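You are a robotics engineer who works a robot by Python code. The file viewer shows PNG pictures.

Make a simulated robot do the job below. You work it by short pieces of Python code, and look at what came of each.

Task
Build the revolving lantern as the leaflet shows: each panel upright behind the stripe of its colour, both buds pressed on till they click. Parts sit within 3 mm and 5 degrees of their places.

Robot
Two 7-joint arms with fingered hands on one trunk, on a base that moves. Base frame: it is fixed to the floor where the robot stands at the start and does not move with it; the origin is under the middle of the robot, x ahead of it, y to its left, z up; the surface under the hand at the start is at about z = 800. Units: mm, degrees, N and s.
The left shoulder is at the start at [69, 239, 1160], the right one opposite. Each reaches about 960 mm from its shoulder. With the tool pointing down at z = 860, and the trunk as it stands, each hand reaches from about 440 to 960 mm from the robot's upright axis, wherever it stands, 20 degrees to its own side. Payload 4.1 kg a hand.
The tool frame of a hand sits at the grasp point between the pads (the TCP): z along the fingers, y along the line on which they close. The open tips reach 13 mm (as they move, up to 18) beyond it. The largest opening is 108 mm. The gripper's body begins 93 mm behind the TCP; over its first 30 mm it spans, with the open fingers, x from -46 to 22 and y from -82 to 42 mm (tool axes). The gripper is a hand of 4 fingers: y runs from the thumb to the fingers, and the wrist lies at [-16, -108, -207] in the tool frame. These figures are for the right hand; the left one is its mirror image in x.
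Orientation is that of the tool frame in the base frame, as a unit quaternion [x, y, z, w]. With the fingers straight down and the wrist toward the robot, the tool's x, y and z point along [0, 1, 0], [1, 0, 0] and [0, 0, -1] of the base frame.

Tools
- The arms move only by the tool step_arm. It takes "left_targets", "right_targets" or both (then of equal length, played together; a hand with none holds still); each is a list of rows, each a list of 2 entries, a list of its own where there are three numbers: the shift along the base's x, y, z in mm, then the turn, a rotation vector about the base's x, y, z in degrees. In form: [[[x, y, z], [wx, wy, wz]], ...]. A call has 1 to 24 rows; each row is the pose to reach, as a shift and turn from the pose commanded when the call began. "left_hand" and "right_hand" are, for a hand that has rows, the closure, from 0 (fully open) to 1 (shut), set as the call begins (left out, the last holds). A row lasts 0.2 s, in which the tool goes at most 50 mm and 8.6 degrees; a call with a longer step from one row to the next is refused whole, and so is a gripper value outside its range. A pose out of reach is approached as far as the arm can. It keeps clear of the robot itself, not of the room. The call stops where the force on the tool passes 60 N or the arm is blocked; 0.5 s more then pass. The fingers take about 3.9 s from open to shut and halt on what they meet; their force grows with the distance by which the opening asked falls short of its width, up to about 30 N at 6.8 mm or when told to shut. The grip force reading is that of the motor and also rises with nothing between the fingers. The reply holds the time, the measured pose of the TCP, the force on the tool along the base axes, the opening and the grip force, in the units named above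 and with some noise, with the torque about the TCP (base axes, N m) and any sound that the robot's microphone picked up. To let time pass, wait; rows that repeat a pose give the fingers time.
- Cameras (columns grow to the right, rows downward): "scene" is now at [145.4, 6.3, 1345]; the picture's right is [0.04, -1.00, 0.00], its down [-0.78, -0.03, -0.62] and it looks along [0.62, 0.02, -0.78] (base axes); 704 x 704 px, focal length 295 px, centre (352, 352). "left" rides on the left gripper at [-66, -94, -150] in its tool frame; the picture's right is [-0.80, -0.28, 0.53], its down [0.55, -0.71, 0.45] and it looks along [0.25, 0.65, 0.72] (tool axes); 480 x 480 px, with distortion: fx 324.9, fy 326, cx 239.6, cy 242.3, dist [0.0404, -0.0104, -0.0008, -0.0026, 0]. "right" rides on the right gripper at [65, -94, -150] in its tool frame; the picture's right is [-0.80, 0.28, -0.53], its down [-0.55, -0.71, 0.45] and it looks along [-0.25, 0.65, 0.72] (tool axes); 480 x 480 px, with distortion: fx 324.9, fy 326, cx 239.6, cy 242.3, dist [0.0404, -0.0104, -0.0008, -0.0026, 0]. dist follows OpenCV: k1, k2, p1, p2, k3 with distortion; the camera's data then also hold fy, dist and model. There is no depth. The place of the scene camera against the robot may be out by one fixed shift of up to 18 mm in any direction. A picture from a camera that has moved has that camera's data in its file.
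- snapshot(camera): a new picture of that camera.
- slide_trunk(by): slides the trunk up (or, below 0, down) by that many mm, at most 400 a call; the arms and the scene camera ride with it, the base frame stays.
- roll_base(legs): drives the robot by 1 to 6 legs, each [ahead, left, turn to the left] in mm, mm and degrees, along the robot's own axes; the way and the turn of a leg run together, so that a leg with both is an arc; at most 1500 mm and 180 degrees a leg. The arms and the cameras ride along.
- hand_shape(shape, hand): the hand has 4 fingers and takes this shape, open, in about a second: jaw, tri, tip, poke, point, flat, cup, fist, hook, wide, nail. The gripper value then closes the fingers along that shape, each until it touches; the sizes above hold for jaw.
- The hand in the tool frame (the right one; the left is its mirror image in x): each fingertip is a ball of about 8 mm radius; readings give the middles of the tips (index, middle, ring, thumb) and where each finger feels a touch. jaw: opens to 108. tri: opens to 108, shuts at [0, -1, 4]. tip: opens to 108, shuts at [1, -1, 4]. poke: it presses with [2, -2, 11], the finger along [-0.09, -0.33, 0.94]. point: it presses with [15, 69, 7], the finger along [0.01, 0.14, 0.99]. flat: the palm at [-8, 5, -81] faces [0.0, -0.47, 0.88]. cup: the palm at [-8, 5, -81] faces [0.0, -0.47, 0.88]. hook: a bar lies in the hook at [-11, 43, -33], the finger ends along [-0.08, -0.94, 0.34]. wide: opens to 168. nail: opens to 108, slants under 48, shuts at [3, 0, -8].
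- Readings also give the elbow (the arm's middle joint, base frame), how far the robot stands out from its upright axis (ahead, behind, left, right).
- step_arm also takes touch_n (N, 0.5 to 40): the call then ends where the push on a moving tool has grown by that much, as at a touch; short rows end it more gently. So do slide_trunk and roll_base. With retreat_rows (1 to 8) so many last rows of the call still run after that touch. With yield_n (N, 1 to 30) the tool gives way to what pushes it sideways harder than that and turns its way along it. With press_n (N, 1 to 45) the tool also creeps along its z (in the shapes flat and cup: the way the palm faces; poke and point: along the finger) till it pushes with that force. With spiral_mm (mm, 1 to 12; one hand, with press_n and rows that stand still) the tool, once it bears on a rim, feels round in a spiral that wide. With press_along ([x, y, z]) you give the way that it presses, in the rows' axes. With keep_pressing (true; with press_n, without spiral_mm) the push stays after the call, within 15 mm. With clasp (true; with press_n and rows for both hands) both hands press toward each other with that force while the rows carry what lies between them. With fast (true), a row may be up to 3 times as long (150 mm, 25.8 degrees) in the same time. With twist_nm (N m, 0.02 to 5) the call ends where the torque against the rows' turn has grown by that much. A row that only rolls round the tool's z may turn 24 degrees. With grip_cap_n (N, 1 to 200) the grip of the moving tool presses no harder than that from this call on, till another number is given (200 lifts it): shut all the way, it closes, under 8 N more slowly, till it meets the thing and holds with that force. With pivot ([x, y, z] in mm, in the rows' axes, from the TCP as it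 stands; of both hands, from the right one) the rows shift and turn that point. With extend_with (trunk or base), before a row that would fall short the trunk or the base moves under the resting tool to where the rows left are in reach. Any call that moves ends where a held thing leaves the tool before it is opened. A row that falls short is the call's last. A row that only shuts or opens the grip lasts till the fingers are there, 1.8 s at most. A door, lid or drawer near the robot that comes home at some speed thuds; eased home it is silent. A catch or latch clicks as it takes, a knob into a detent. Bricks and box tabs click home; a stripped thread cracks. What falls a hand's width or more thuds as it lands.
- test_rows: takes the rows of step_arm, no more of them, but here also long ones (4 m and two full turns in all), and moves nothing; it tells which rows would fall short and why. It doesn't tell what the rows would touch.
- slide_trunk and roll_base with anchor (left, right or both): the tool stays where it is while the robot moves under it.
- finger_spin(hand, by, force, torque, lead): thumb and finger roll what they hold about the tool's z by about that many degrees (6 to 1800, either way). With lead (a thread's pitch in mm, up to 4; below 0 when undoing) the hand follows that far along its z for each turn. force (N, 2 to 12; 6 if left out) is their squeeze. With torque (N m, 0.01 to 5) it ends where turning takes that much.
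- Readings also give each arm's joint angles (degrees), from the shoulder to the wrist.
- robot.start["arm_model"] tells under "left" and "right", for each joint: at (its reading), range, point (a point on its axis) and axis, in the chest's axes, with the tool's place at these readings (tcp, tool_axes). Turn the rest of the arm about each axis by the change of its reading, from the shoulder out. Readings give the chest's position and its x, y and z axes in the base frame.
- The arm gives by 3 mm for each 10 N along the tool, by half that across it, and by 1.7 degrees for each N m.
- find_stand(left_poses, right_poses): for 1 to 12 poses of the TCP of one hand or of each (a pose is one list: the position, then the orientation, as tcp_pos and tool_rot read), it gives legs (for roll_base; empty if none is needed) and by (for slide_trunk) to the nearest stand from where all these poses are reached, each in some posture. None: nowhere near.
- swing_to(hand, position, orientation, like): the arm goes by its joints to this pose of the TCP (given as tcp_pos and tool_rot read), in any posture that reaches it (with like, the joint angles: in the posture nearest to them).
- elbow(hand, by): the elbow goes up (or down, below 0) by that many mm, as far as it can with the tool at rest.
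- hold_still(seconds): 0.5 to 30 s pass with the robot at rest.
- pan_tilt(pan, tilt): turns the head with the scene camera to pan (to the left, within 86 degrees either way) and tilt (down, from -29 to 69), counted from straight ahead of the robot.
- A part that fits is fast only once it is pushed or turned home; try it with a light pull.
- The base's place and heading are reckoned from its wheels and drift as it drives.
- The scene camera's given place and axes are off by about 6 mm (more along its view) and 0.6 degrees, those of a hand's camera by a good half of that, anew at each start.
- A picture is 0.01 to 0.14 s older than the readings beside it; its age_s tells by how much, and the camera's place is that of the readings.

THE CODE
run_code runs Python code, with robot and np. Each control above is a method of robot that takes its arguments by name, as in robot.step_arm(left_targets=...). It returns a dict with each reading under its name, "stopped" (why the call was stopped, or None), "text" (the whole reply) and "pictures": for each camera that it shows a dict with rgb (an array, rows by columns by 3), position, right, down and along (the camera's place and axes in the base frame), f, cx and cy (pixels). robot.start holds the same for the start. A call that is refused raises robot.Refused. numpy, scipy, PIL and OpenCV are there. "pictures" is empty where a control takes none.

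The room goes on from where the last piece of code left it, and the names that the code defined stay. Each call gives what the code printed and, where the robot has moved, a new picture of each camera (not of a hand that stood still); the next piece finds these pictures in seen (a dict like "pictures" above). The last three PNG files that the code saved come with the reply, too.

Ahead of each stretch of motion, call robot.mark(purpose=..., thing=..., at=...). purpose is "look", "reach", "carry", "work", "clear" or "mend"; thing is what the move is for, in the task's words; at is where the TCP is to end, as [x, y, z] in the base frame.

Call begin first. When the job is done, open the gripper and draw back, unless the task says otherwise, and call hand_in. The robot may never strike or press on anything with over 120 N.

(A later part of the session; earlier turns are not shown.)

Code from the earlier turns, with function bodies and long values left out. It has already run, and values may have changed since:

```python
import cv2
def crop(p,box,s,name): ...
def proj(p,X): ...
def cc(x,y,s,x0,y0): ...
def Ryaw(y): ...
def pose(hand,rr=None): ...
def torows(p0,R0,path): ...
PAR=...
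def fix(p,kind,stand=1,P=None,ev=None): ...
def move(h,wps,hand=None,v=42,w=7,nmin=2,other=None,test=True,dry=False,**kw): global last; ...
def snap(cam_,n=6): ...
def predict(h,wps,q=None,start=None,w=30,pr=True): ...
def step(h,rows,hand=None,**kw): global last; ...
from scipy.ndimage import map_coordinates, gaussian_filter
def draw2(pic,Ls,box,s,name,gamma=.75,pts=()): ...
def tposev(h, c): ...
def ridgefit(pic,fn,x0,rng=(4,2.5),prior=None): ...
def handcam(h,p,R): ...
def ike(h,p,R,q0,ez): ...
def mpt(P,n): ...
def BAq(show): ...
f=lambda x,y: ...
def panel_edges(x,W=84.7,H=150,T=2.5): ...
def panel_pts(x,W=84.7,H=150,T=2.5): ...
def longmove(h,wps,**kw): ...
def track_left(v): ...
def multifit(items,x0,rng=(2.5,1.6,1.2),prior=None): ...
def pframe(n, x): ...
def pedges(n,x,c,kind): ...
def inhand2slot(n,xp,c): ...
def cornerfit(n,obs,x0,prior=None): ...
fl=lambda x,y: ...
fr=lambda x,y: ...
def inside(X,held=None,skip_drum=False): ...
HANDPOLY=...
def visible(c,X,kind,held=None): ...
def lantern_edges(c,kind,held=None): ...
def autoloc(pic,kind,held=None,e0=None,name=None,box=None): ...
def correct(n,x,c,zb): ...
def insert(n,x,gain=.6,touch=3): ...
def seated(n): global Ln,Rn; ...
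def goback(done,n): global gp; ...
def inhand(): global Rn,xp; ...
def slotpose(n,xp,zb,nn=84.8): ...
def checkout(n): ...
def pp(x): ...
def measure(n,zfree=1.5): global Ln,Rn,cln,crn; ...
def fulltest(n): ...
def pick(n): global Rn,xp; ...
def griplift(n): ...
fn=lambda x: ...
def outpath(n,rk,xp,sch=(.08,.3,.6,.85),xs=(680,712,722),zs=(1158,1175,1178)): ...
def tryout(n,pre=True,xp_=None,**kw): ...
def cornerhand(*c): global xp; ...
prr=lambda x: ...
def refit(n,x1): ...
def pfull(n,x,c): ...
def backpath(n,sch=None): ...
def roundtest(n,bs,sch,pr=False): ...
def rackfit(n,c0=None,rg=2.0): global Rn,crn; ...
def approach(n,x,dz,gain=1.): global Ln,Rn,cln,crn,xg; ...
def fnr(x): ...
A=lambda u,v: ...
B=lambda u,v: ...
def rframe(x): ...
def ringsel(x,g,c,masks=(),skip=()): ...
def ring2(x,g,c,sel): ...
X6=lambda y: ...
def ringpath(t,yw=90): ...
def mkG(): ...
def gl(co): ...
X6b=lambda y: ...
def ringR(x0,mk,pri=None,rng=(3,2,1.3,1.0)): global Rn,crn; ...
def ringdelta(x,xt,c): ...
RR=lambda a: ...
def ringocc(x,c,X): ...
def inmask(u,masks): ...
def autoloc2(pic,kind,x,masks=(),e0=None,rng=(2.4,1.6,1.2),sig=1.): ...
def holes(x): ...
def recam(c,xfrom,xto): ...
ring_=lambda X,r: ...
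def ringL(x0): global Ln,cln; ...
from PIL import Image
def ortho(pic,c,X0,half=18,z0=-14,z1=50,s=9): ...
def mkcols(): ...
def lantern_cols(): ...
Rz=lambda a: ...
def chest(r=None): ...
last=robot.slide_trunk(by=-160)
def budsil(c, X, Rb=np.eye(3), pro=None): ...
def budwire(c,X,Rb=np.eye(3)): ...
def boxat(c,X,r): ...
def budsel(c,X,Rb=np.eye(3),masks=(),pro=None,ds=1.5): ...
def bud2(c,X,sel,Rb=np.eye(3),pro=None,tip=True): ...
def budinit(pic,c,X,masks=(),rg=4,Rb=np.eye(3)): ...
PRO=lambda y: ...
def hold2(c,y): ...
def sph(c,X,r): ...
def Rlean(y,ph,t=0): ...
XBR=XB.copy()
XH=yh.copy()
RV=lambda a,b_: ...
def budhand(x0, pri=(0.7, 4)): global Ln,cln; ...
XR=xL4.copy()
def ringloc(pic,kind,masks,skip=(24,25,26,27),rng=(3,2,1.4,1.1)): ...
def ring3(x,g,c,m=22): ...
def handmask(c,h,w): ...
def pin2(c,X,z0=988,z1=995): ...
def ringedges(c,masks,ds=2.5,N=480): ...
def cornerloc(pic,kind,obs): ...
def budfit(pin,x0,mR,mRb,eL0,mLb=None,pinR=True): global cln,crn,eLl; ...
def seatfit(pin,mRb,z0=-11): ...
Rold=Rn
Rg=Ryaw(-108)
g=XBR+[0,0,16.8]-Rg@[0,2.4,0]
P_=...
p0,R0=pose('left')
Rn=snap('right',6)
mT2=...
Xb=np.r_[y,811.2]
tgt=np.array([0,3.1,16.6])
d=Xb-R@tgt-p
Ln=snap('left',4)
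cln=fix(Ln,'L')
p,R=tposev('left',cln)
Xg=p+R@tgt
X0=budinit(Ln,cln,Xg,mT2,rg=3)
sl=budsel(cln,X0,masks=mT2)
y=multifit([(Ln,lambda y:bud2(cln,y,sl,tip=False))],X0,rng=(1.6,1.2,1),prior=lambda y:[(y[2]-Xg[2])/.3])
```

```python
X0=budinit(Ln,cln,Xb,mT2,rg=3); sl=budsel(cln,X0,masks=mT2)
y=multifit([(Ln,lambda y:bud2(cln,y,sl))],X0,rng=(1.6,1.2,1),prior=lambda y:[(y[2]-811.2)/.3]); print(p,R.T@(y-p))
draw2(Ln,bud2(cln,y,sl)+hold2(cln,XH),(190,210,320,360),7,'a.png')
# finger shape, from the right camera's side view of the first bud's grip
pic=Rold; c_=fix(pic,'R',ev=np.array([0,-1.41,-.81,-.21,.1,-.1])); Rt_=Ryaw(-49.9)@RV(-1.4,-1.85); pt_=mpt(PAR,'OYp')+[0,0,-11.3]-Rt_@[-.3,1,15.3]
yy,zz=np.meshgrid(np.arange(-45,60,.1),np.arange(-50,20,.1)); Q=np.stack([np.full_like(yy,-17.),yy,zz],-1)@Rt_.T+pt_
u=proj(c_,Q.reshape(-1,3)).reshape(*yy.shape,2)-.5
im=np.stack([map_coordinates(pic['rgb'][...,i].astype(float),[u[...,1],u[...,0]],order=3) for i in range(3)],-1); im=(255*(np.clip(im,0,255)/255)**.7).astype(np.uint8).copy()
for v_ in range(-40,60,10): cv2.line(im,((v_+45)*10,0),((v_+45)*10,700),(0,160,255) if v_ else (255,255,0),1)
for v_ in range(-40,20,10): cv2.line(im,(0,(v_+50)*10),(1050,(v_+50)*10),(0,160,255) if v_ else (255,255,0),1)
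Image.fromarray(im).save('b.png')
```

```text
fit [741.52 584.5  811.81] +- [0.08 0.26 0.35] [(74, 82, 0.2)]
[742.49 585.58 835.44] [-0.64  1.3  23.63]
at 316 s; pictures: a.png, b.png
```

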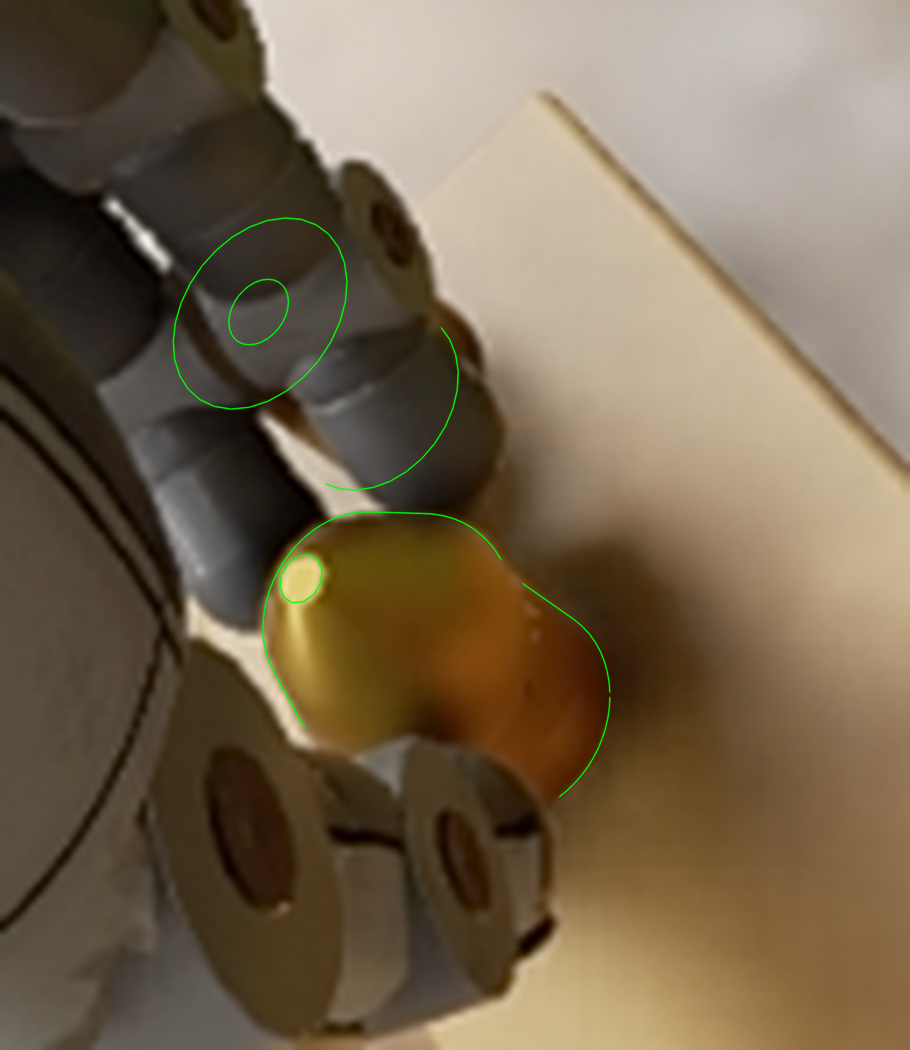

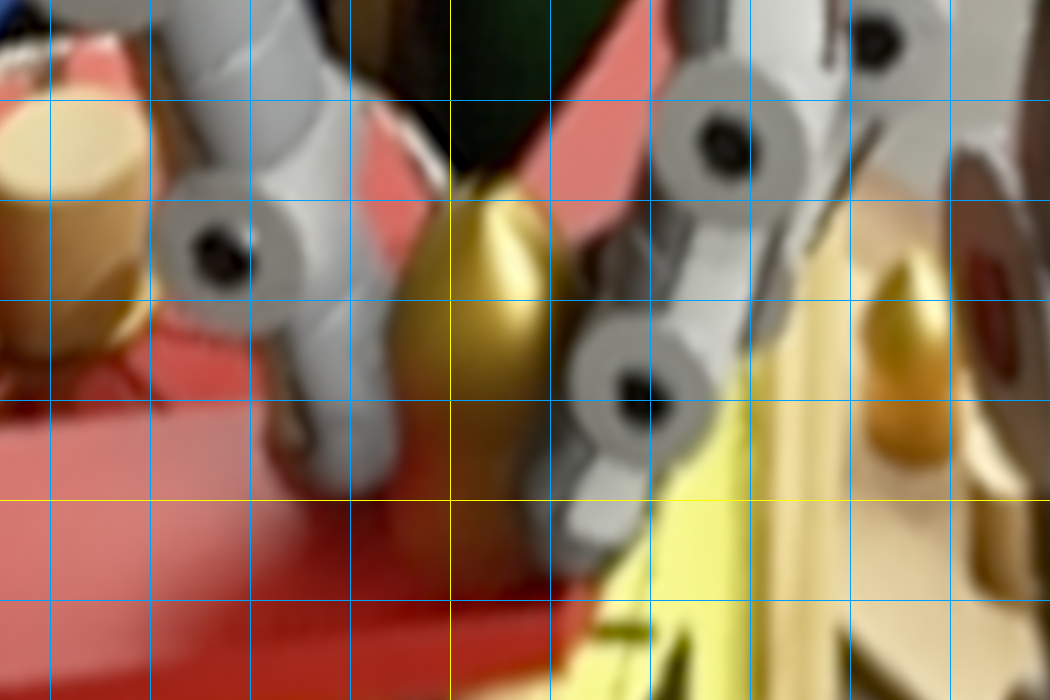

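```python
step('left',[[0,0,.6]],hand=1.0,grip_cap_n=8)
if 'left_touch' not in last or last['left_finger_force']<5: step('left',[[0,0,0]],hand=1.0,grip_cap_n=8)
Ln=snap('left',4); cln=fix(Ln,'L'); p,R=tposev('left',cln); y=p+R@[-.5,1,24.4]
draw2(Ln,bud2(cln,y,budsel(cln,y)),(190,210,320,360),7,'a.png')
```

```text
left t 317.5 stop None [742.9 583.  835.6] ypr [-107.72    0.15    0.21] F [-1.1, -0.7, 0.3] T [0.01, 0.02, 0.0] w 14.9 gf 7.6 q [  62.   49.  -68.   48.  123.  -81. -103.] tips [[-10.1, 15.2, 4.4], [10.5, 14.1, 5.9], [26.8, -7.1, -65.6], [-0.5, -18.0, 2.6]]
   > left_touch: [[-6.3, 10.3, 3.1], [6.2, 9.5, 2.8], -, [-0.2, -10.0, 4.6]]
   > left joints allow a turn about the tool's z of: [10.0, -60.0]
at 318 s; pictures: scene, left, a.png
```

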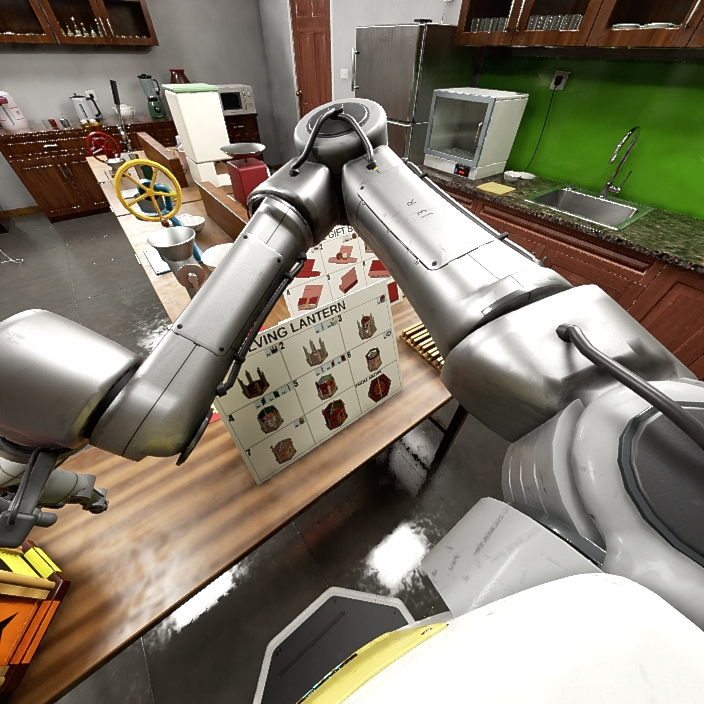

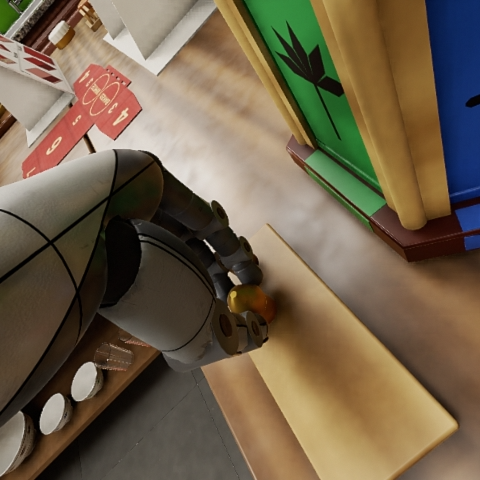

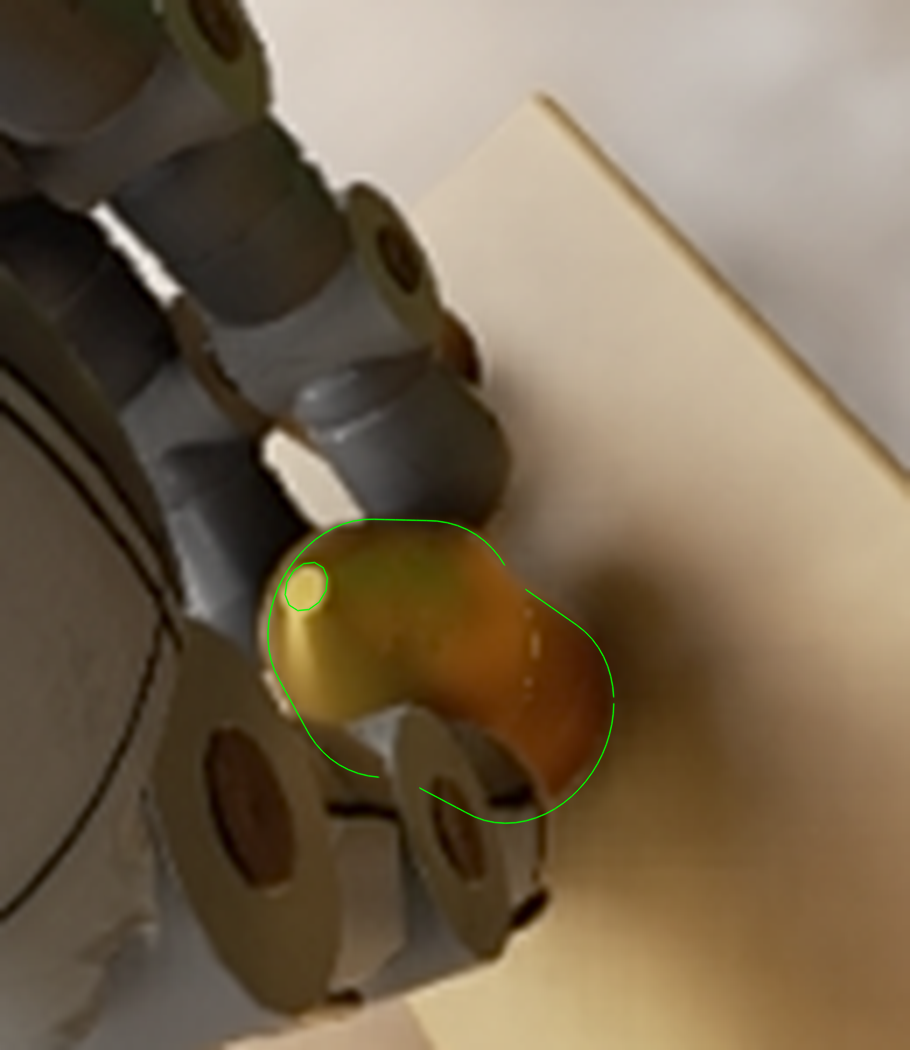

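```python
La=snap('left',6)
robot.mark(purpose="carry",thing="second bud",at=(mpt(PAR,'BPp')+[0,0,13]).round().tolist())
step('left',[[0,.3,1],[.3,2.5,2.2],[1,8,3],[2,15,3.3],[2.5,20,3.5],[2.7,22,3.5]])
Ln=snap('left',6); cln=fix(Ln,'L')
def tipc(pic,u0=(233,294),r=5):
    im=pic['rgb'][u0[1]-r:u0[1]+r,u0[0]-r:u0[0]+r+1].astype(float).sum(2); w=np.clip(im-(im.max()*.75+np.median(im)*.25),0,None); yy,xx=np.mgrid[:w.shape[0],:w.shape[1]]; return np.array([(w*xx).sum(),(w*yy).sum()])/w.sum()
print(tipc(La),tipc(Ln))
Image.fromarray(np.concatenate([np.array(Image.fromarray((255*(np.clip(p_['rgb'][265:335,215:285],0,255)/255.)**.7).astype(np.uint8)).resize((630,630),Image.BICUBIC)) for p_ in(La,Ln)],1)).save('a.png')
```

```text
left t 319.2 stop None [746.3 605.  839.5] ypr [-107.72    0.04    0.23] F [0.1, 0.5, -0.8] T [0.0, -0.04, -0.01] w 14.5 gf 7.7 q [  62.   48.  -67.   42.  122.  -84. -106.] tips [[-10.1, 15.2, 4.4], [10.5, 14.1, 5.9], [26.9, -3.9, -70.7], [-0.5, -18.0, 2.6]]
   > left_touch: [[-6.2, 9.1, 3.4], [5.9, 8.3, 2.9], -, [-0.3, -11.2, 3.4]]
   > left joints allow a turn about the tool's z of: [10.0, -60.0]
[4.34 6.38] [4.68 6.08]
at 319 s; pictures: scene, left, a.png
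```

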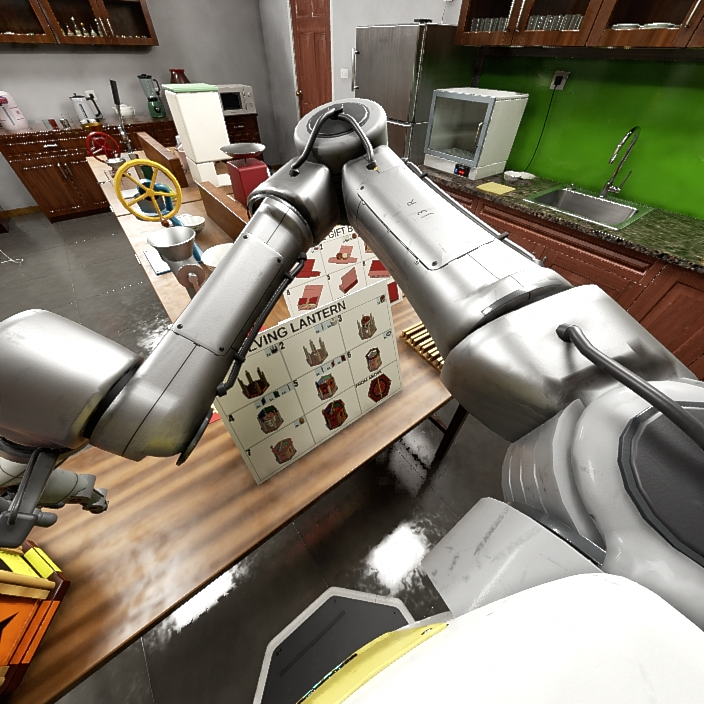

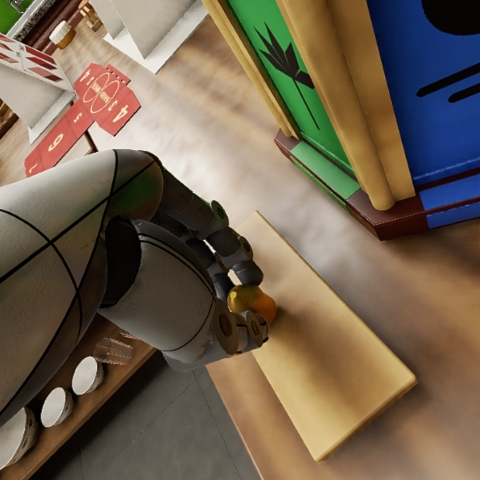

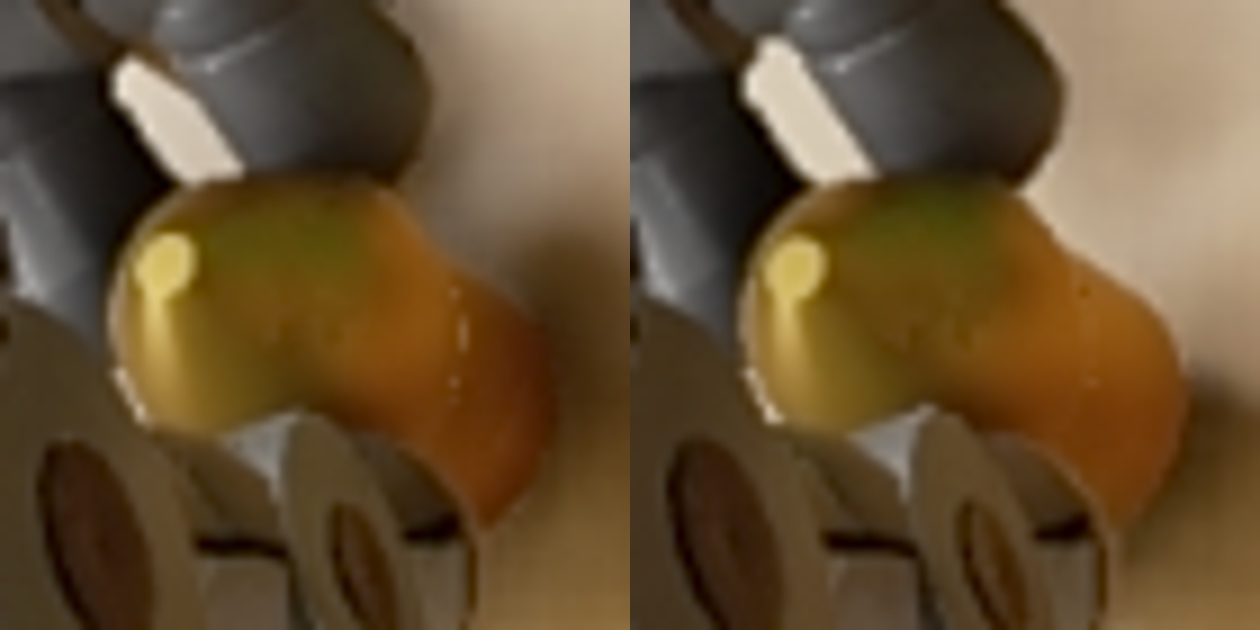

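```python
xb=np.array([-.3,.4,24,0,0]); Rg=Ryaw(-38); Pn=mpt(PAR,'BPp'); g=Pn+[0,0,5]-Rg@xb[:3]; p0,R0=pose('left')
P_=[(p0+[-2,4,60],Ryaw(-106)),(p0+[-14,14,175],Ryaw(-96)),(np.array([680,645,1056.]),Ryaw(-76)),(np.array([595,677,1058.]),Ryaw(-46)),(g+[0,0,16],Rg),(g,Rg)]
q=predict('left',P_+[(g-[0,0,25],Rg)],w=14); t=robot.test_rows(left_targets=torows(p0,R0,P_+[(g-[0,0,25],Rg)]))['text'].split('\n')[0]; print(t); assert 'every' in t and q[3]<135
move('left',P_,v=28,w=7)
Ln=snap('left',6); Rn=snap('right',6); cln=fix(Ln,'L'); crn=fix(Rn,'R')
bx=boxat(crn,Pn+[0,0,15],30); print(bx); crop(Rn,bx,15,'a.png'); draw2(Ln,[proj(cln,X) for X in ringedges(cln,[])],(150,0,480,380),2.8,'b.png')
```

```text
pred [744. 609. 900.] [ 64.  55. -67.  51. 124. -84. -99.] elbow [ 462.  692. 1205.] arm 94 hand 49 leaflet 459
  pred [ 732.  619. 1014.] [ 69.  68. -66.  68. 129. -81. -82.] elbow [ 421.  747. 1272.] arm 145 hand 49 leaflet 490
  pred [ 680.  645. 1056.] [ 68.  85. -67.  90. 130. -65. -61.] elbow [ 335.  807. 1317.] arm 228 hand 47 leaflet 524
  pred [ 595.  677. 1058.] [ 64. 106. -73. 118. 117. -39. -26.] elbow [ 213.  838. 1370.] arm 227 hand 47 leaflet 547
  pred [ 570.  686. 1042.] [ 61. 111. -76. 124. 107. -31. -13.] elbow [ 186.  839. 1380.] arm 207 hand 32 leaflet 552
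  pred [ 570.  686. 1026.] [ 59. 110. -77. 124. 105. -29. -12.] elbow [ 191.  840. 1375.] arm 193 hand 17 leaflet 548
  pred [ 570.  686. 1001.] [ 57. 108. -79. 124. 101. -26. -11.] elbow [ 200.  841. 1367.] arm 170 hand 0 leaflet 543
every row is in reach
left t 323.3 stop None [ 569.1  689.  1027.6] ypr [-38.46   0.15  -0.31] F [0.5, 0.1, 0.0] T [-0.01, 0.0, -0.01] w 14.5 gf 8.1 q [ 60. 110. -78. 125. 106. -30. -13.] tips [[-8.8, 15.3, 4.9], [10.5, 14.1, 5.9], [26.9, -3.9, -70.7], [-0.5, -18.0, 2.6]]
   > left_touch: [[-6.2, 9.4, 3.0], [5.6, 9.1, 2.7], -, [-0.6, -10.5, 4.5]]
   > left joints allow a turn about the tool's z of: [180.0, 0.0]
(186, 13, 246, 73)
at 323 s; pictures: scene, left, a.png, b.png
```

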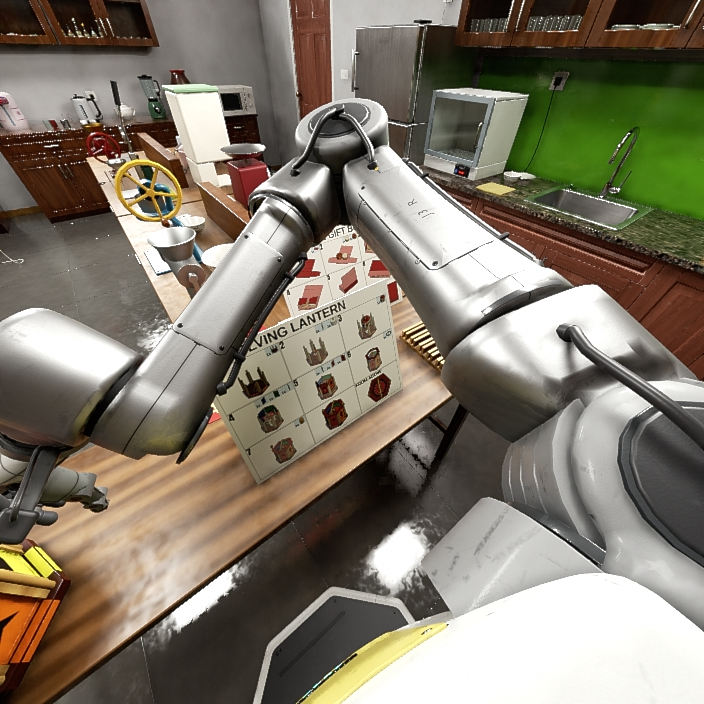

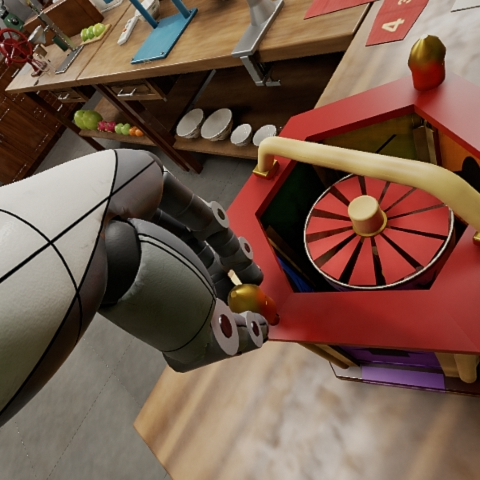

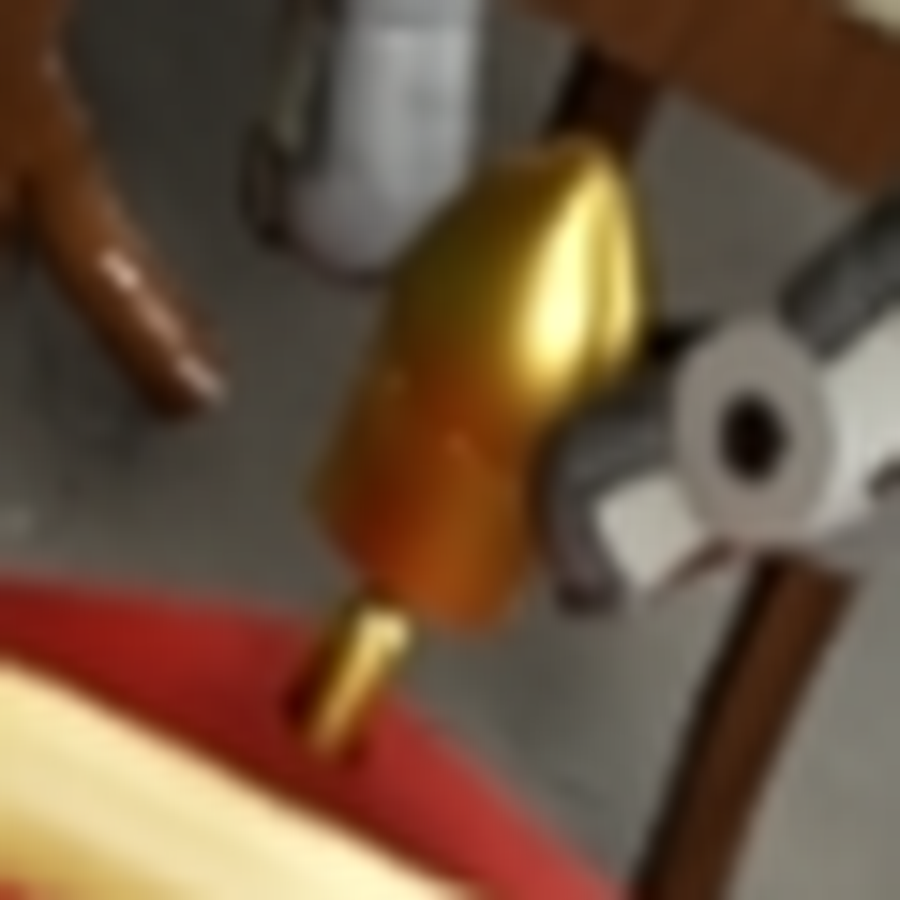

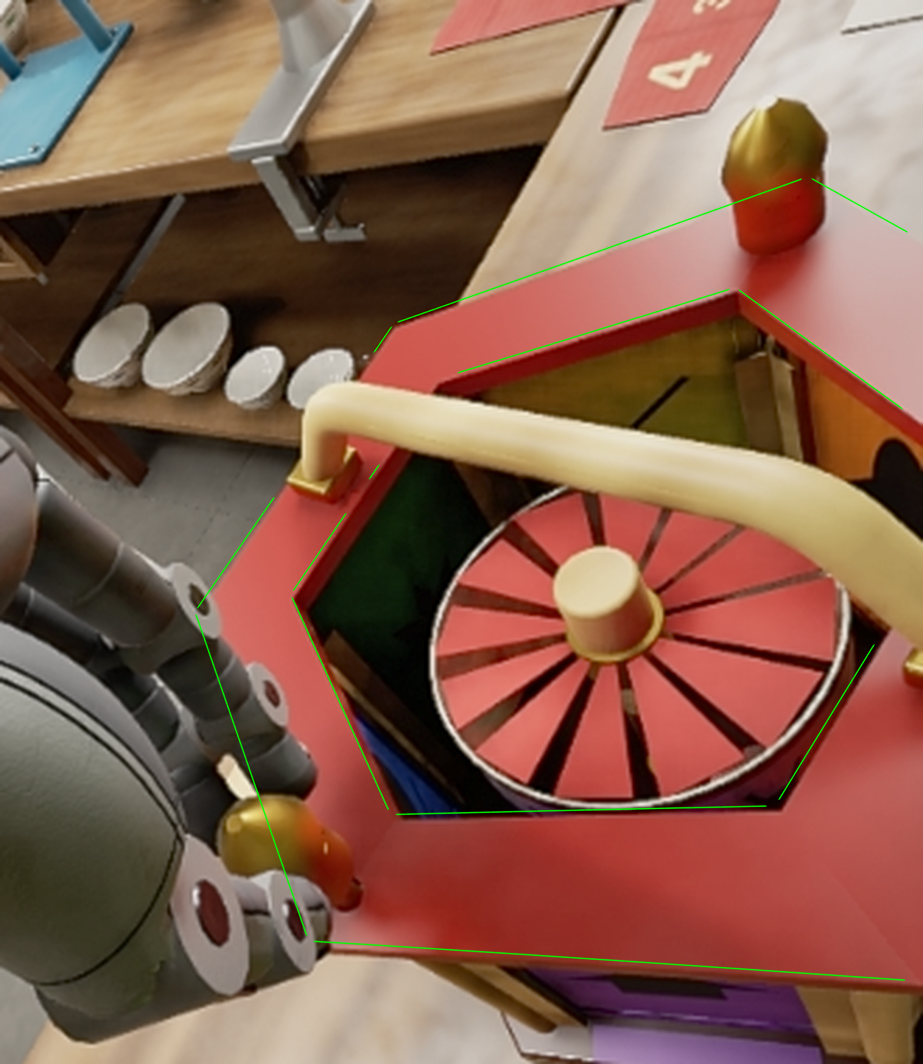

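```python
_re=ringedges
def ringedges(c,masks,ds=2.5,N=480):
    b,Rr=rframe(XR); out=[]
    for X in _re(c,masks,ds,N):
        o=(X.mean(0)-b)@Rr; k=np.round(np.degrees(np.arctan2(o[1],o[0]))/60); nn=Rr@np.array([np.cos(k*np.pi/3),np.sin(k*np.pi/3),0]); sg=1 if (X[0]-b)@nn>90 else -1
        u=proj(c,X[[0,-1]]); t_=(u[1]-u[0])/np.linalg.norm(u[1]-u[0]); dv=proj(c,X.mean(0)-[0,0,7])-proj(c,X.mean(0)); w=abs(dv[0]*t_[1]-dv[1]*t_[0])
        if not(sg*(c['position']-X[0])@nn>0 and .3<w<3): out.append(X)
    return out
A=lambda u,v:cc(u,v,2.8,150,0)
e0=cornerloc(Ln,'L',[(90,1,A(399,819)),(150,1,A(783,811)),(30,1,A(297,605)),(-90,1,A(741,293)),(-30,0,A(396,326))])
mLh=[[(-10,140),(170,145),(230,200),(256,240),(268,275),(284,310),(280,330),(268,345),(225,358),(175,374),(160,345),(100,325),(-10,440)],[(403,30),(450,30),(450,95),(403,95)]]
mG2=[[cc(*u,9,215,265) for u in[(-100,200),(60,330),(140,410),(220,420),(300,395),(360,420),(440,460),(490,520),(490,700),(-100,700)]]]
mRh=[HANDPOLY]+handmask(fix(Rn,'R'),'left',14)+[sph(crn,Pn+[0,0,15],22),sph(crn,mpt(PAR,'OYp')+[0,0,5],22),sph(crn,Pn-[0,0,4],7)]
mRb=[[cc(*u,15,186,13) for u in[(545,640),(515,500),(545,420),(630,330),(670,290),(900,250),(900,700)]],[cc(*u,15,186,13) for u in[(340,570),(370,565),(440,615),(420,680),(330,640)]]]
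p,R=tposev('left',fix(Ln,'L',ev=e0)); x0=np.r_[p+R@xb[:3]-Pn,0,0]; print(x0)
xq=budfit('BPp',x0,mRh,mRb,e0,mG2,pinR=False)
```

```text
corner e [-1.37 -1.42 -0.52  0.07 -0.1   0.26] [-0.74  1.31  0.64  0.51 -0.51 -4.36 -1.07 -0.56  1.49  2.47]
[-1.62  0.58  8.12  0.    0.  ]
fit [-1.37 -0.23  0.84  0.25  0.15  0.09] +- [0.27 0.23 0.15 0.06 0.05 0.04] [(174, 175, 0.1)]
fit [-0.46 -0.76 -0.23 -0.1   0.13  0.04] +- [0.74 0.48 0.56 0.08 0.09 0.07] [(118, 122, 0.1)]
fit [-0.45  0.34  6.57  1.14 -1.35] +- [0.15 0.1  0.13 0.32 0.45] [(58, 63, 0.24), (63, 64, 0.42)]
fit [-0.33  0.32  6.44  1.15 -1.36] +- [0.15 0.1  0.12 0.32 0.44] [(56, 63, 0.19), (54, 55, 0.4)]
in hand [ 0.52  1.26 23.88] [-2.04 -0.35]
at 323 s; pictures: a.png, b.png
```

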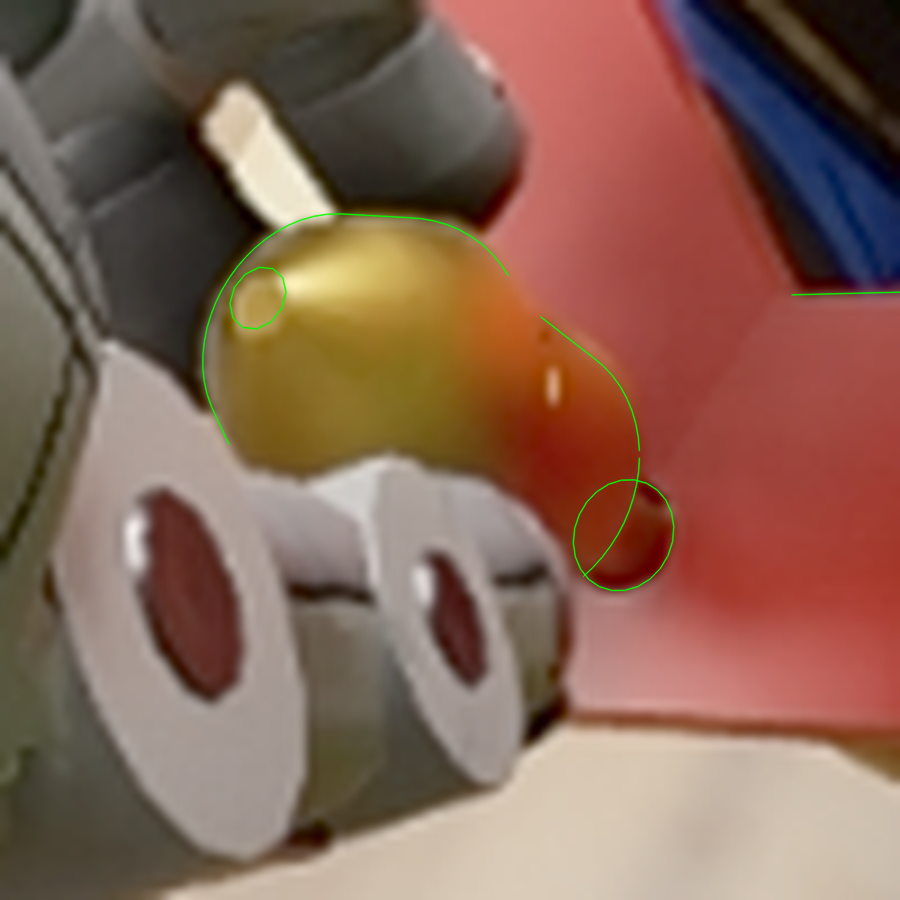

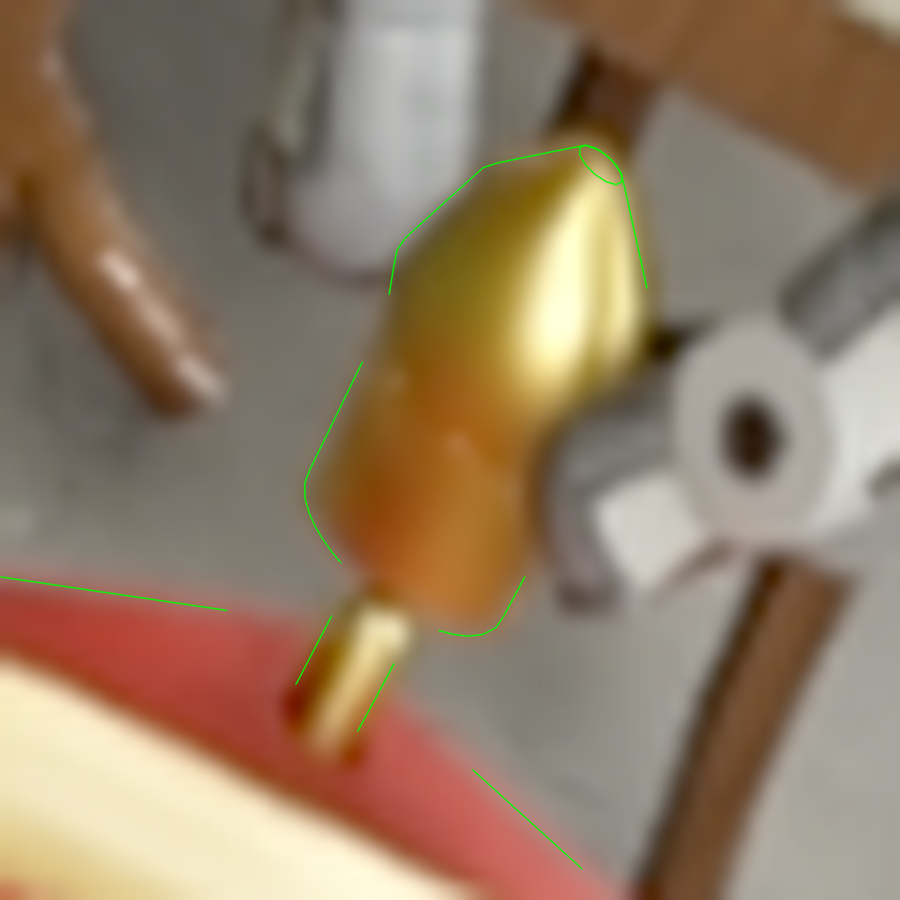

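```python
rv=np.array([-.9,1.0,0]); d=np.array([.75,.06]); z0=last['left_tcp_pos'][2]
rows=[[*(d*a),-z,*(rv*a)] for a,z in[(.5,.9),(1,2.3),(1,4),(1,5.7),(1,7.2),(1,8.7),(1,10.2),(1,11.7),(1,13.2),(1,14.5),(1,15.7),(1,16.9),(1,18),(1,19)]]
robot.mark(purpose="work",thing="second bud",at=(pose('left')[0]-[0,0,18]).round().tolist())
step('left',rows,touch_n=3.5); print(z0-last['left_tcp_pos'][2])
Ln=snap('left',6); Rn=snap('right',6); crop(Ln,(205,250,305,350),9,'a.png')
mRb=[[cc(u-110,v+205,15,186,13) for u,v in[(545,640),(515,500),(545,420),(630,330),(670,290),(900,250),(900,700)]]]
print(seatfit('BPp',mRb))
```

```text
left t 326.9 stop stopped in row 14 (left hand): the force on the tool changed by as much as was asked; the commanded pose now lies on the row's line, as far along as the tool got [ 570.2  688.6 1009.1] ypr [-38.31   0.18  -1.69] F [-0.4, 1.3, 1.2] T [0.02, 0.04, -0.01] w 14.9 gf 7.8 q [ 59. 109. -78. 123. 106. -28. -14.] tips [[-8.8, 15.3, 4.9], [10.4, 13.7, 4.3], [26.9, -3.9, -70.7], [-0.5, -18.0, 2.6]]
   > left_touch: [[-5.8, 9.7, 3.6], [6.3, 9.3, 3.7], -, [-0.5, -10.9, 2.7]]
   > left joints allow a turn about the tool's z of: [180.0, 0.0]
   > heard: snap
   > stopped in row 14 (left hand): the force on the tool changed by as much as was asked; the commanded pose now lies on the row's line, as far along as the tool got
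18.499999999999886
fit [-12.2] +- [0.24] [(46, 57, 0.26)]
fit [-11.27] +- [0.18] [(46, 59, 0.14)]
-11.269904577253156
at 327 s; pictures: scene, left, a.png, b.png
```

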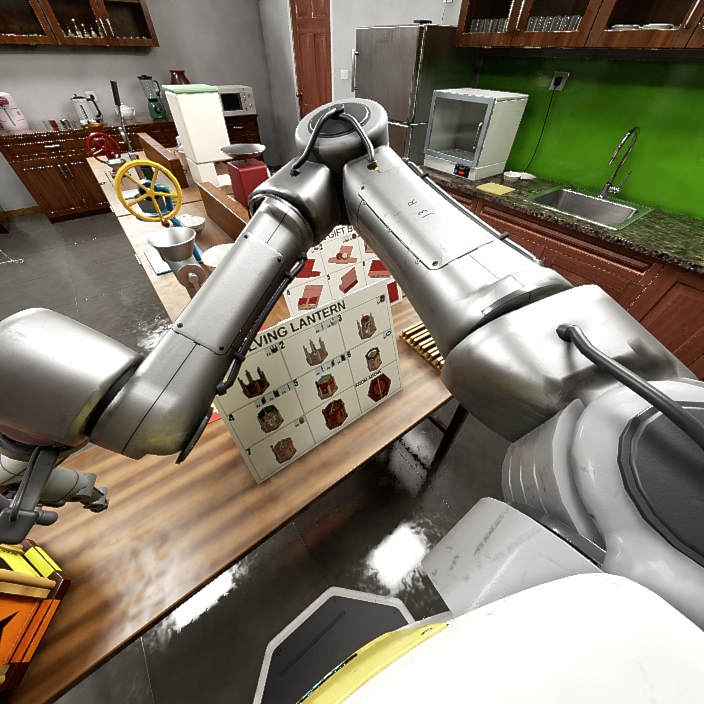

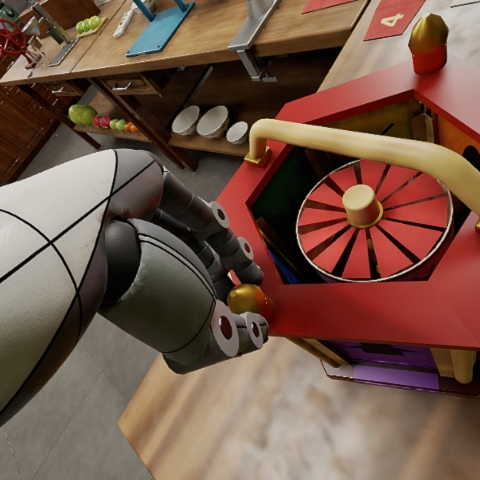

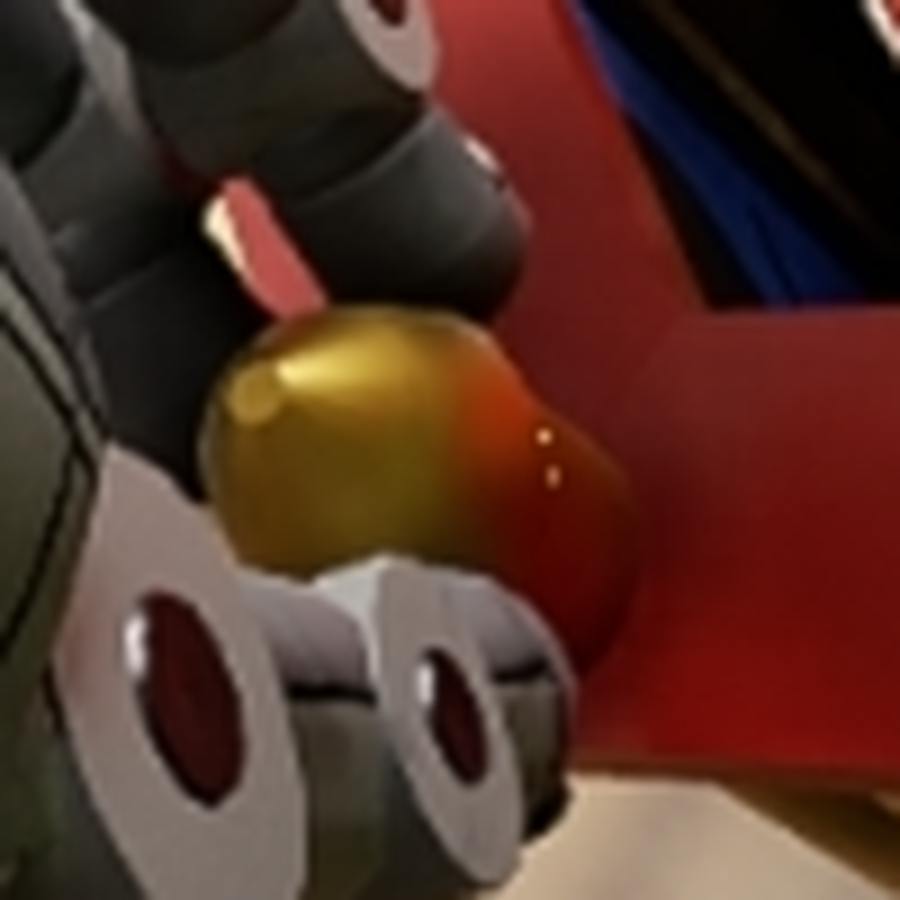

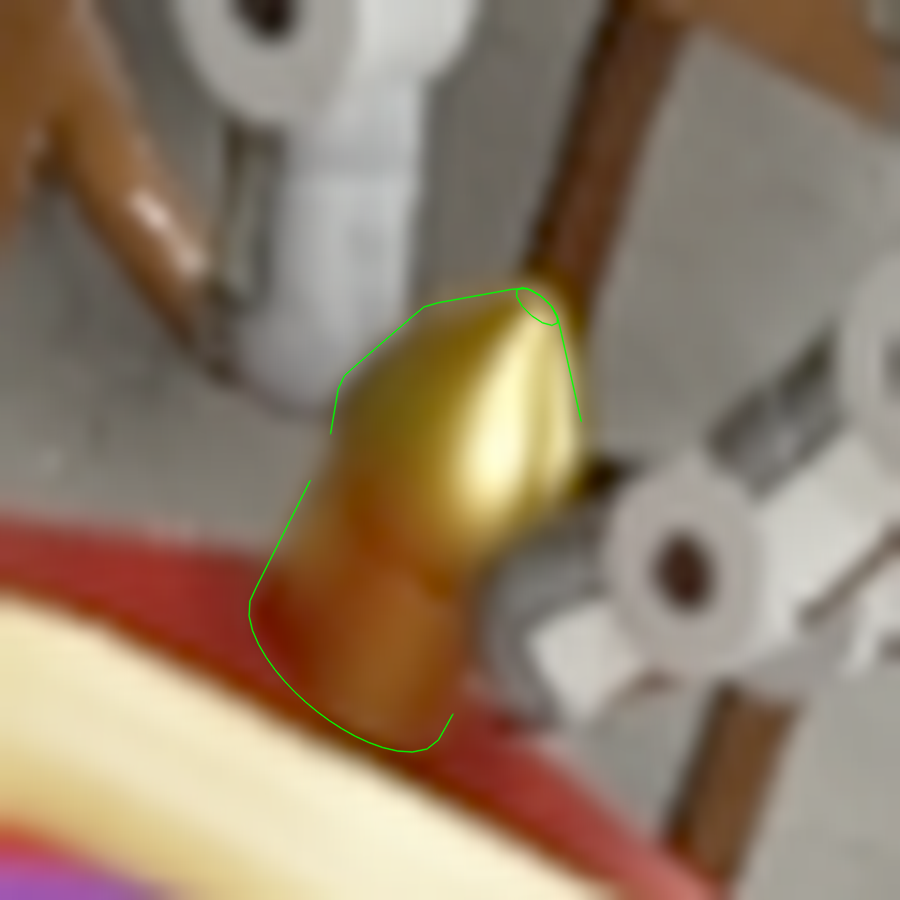

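```python
robot.mark(purpose="work",thing="second bud",at=(pose('left')[0]+[0,0,1.5]).round().tolist())
step('left',[[0,0,z] for z in(.5,1,1.4,1.7,1.7,1.7,1.7)],touch_n=3.5)
Rn=snap('right',6); print('pulled',seatfit('BPp',mRb))
```

```text
left t 328.5 stop stopped in row 6 (left hand): the force on the tool changed by as much as was asked; the commanded pose now lies on the row's line, as far along as the tool got [ 570.   688.5 1009.6] ypr [-38.31   0.18  -1.69] F [0.0, 2.1, 1.0] T [0.04, 0.06, -0.01] w 13.6 gf 7.8 q [ 59. 109. -78. 123. 106. -28. -14.] tips [[-8.8, 15.3, 4.9], [10.8, 13.6, 4.9], [26.9, -3.9, -70.7], [-0.5, -18.0, 2.6]]
   > left_mean force: [0.72, 1.02, -3.82]
   > left_touch: [[-5.9, 9.7, 3.9], [7.1, 8.4, 3.9], -, [-0.5, -10.8, 3.7]]
   > right_mean force: [0.16, 0.83, -0.55]
   > left joints allow a turn about the tool's z of: [180.0, 0.0]
   > stopped in row 6 (left hand): the force on the tool changed by as much as was asked; the commanded pose now lies on the row's line, as far along as the tool got
fit [-12.39] +- [0.18] [(48, 57, 0.21)]
fit [-11.76] +- [0.17] [(46, 59, 0.16)]
pulled -11.76032333537951
at 329 s; pictures: scene, b.png
```

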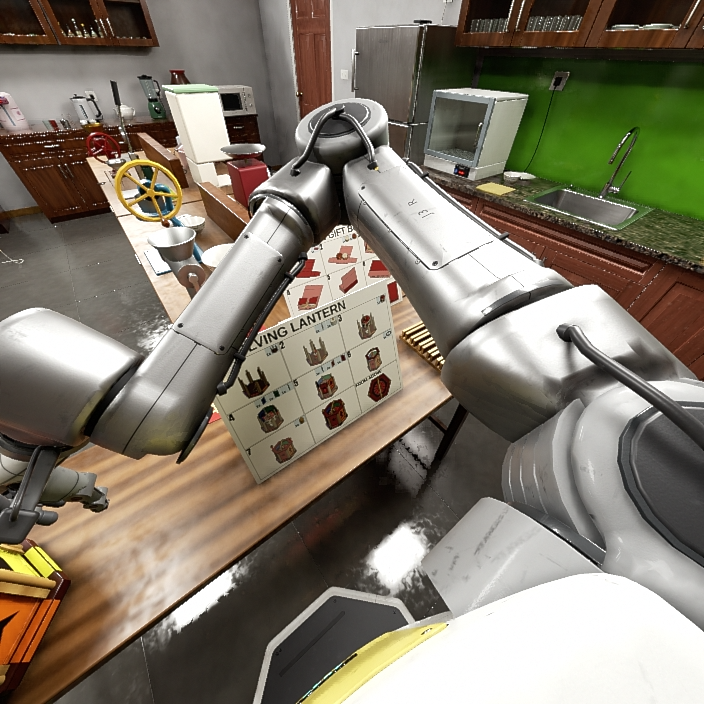

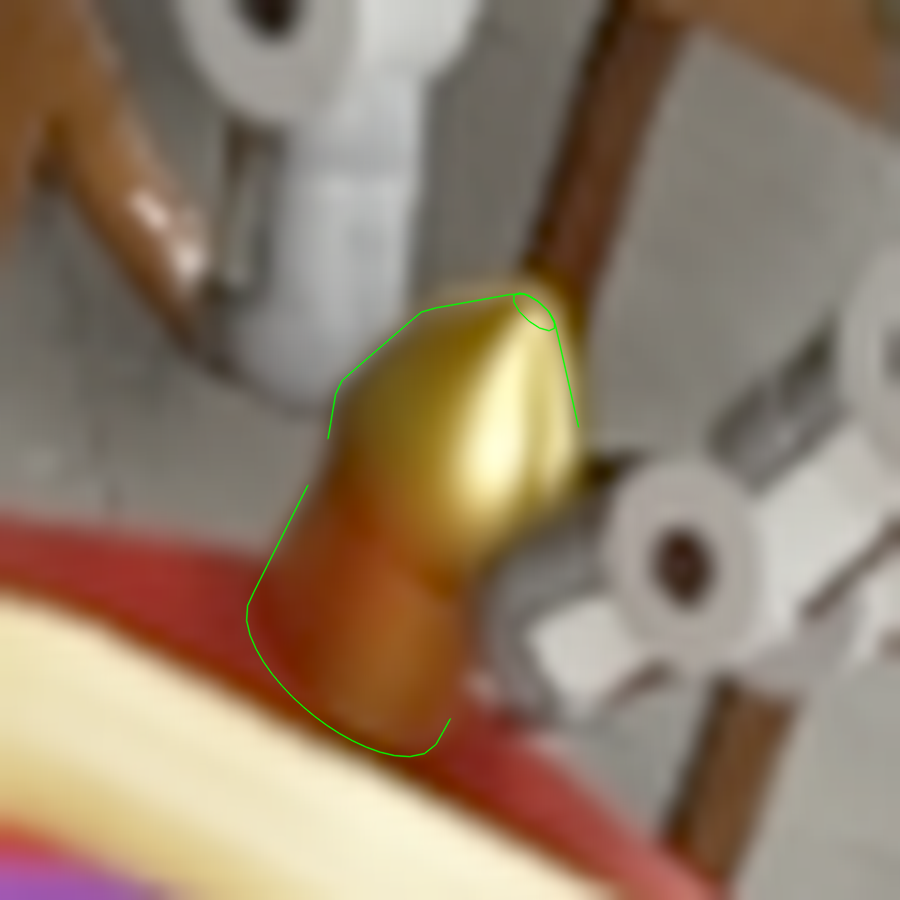

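```python
Pe=np.array([565,835,1095.]); robot.mark(purpose="clear",thing="second bud",at=Pe.tolist())
step('left',[[0,0,0]],hand=0.72); assert 'left_touch' not in last
p0,R0=pose('left'); P_=[(p0+[0,0,45],R0),(p0+[-2,40,78],Ryaw(-45)),(Pe,Ryaw(-60))]; predict('left',P_,w=50)
move('left',P_,hand=0.5,v=32)
Ln=snap('left',6); Rn=snap('right',6)
crop(Ln,(200,0,480,320),3.4,'a.png'); crop(Rn,(70,15,310,280),4,'b.png')
```

```text
left t 330.2 stop None [ 570.   686.6 1010.3] ypr [-38.31   0.18  -1.69] F [0.7, 0.0, 0.1] T [0.01, -0.04, 0.0] w 29.2 gf 0.2 q [ 59. 109. -78. 123. 106. -28. -14.] tips [[-10.1, 22.7, 5.6], [9.9, 22.6, 4.2], [26.4, -6.5, -60.5], [0.7, -23.6, 2.9]]
   > left_mean force: [0.49, 0.33, -0.32]
   > right_mean force: [0.02, -0.1, -0.13]
   > left joints allow a turn about the tool's z of: [180.0, 0.0]
  pred [ 570.  687. 1055.] [ 62. 111. -75. 122. 112. -35. -16.] elbow [ 184.  838. 1381.] arm 193 hand 22 leaflet 551
  pred [ 568.  727. 1088.] [ 65. 112. -74. 114. 127. -44. -36.] elbow [ 174.  837. 1388.] arm 238 hand 57 leaflet 572
  pred [ 565.  835. 1095.] [ 66. 107. -75.  86. 143. -68. -72.] elbow [ 206.  838. 1373.] arm 292 hand 82 leaflet 587
left t 332.6 stop None [ 562.3  835.4 1093.4] ypr [-59.87  -0.03   0.11] F [0.9, 0.3, -0.1] T [-0.01, -0.01, -0.01] w 53.3 gf 0.0 q [ 64. 108. -73.  88. 143. -67. -72.] tips [[-9.9, 35.0, 4.8], [9.0, 35.6, 4.3], [27.0, -6.8, -60.5], [2.8, -34.6, 2.8]]
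   > left joints allow a turn about the tool's z of: [130.0, -210.0]
at 333 s; pictures: scene, left, a.png, b.png
```

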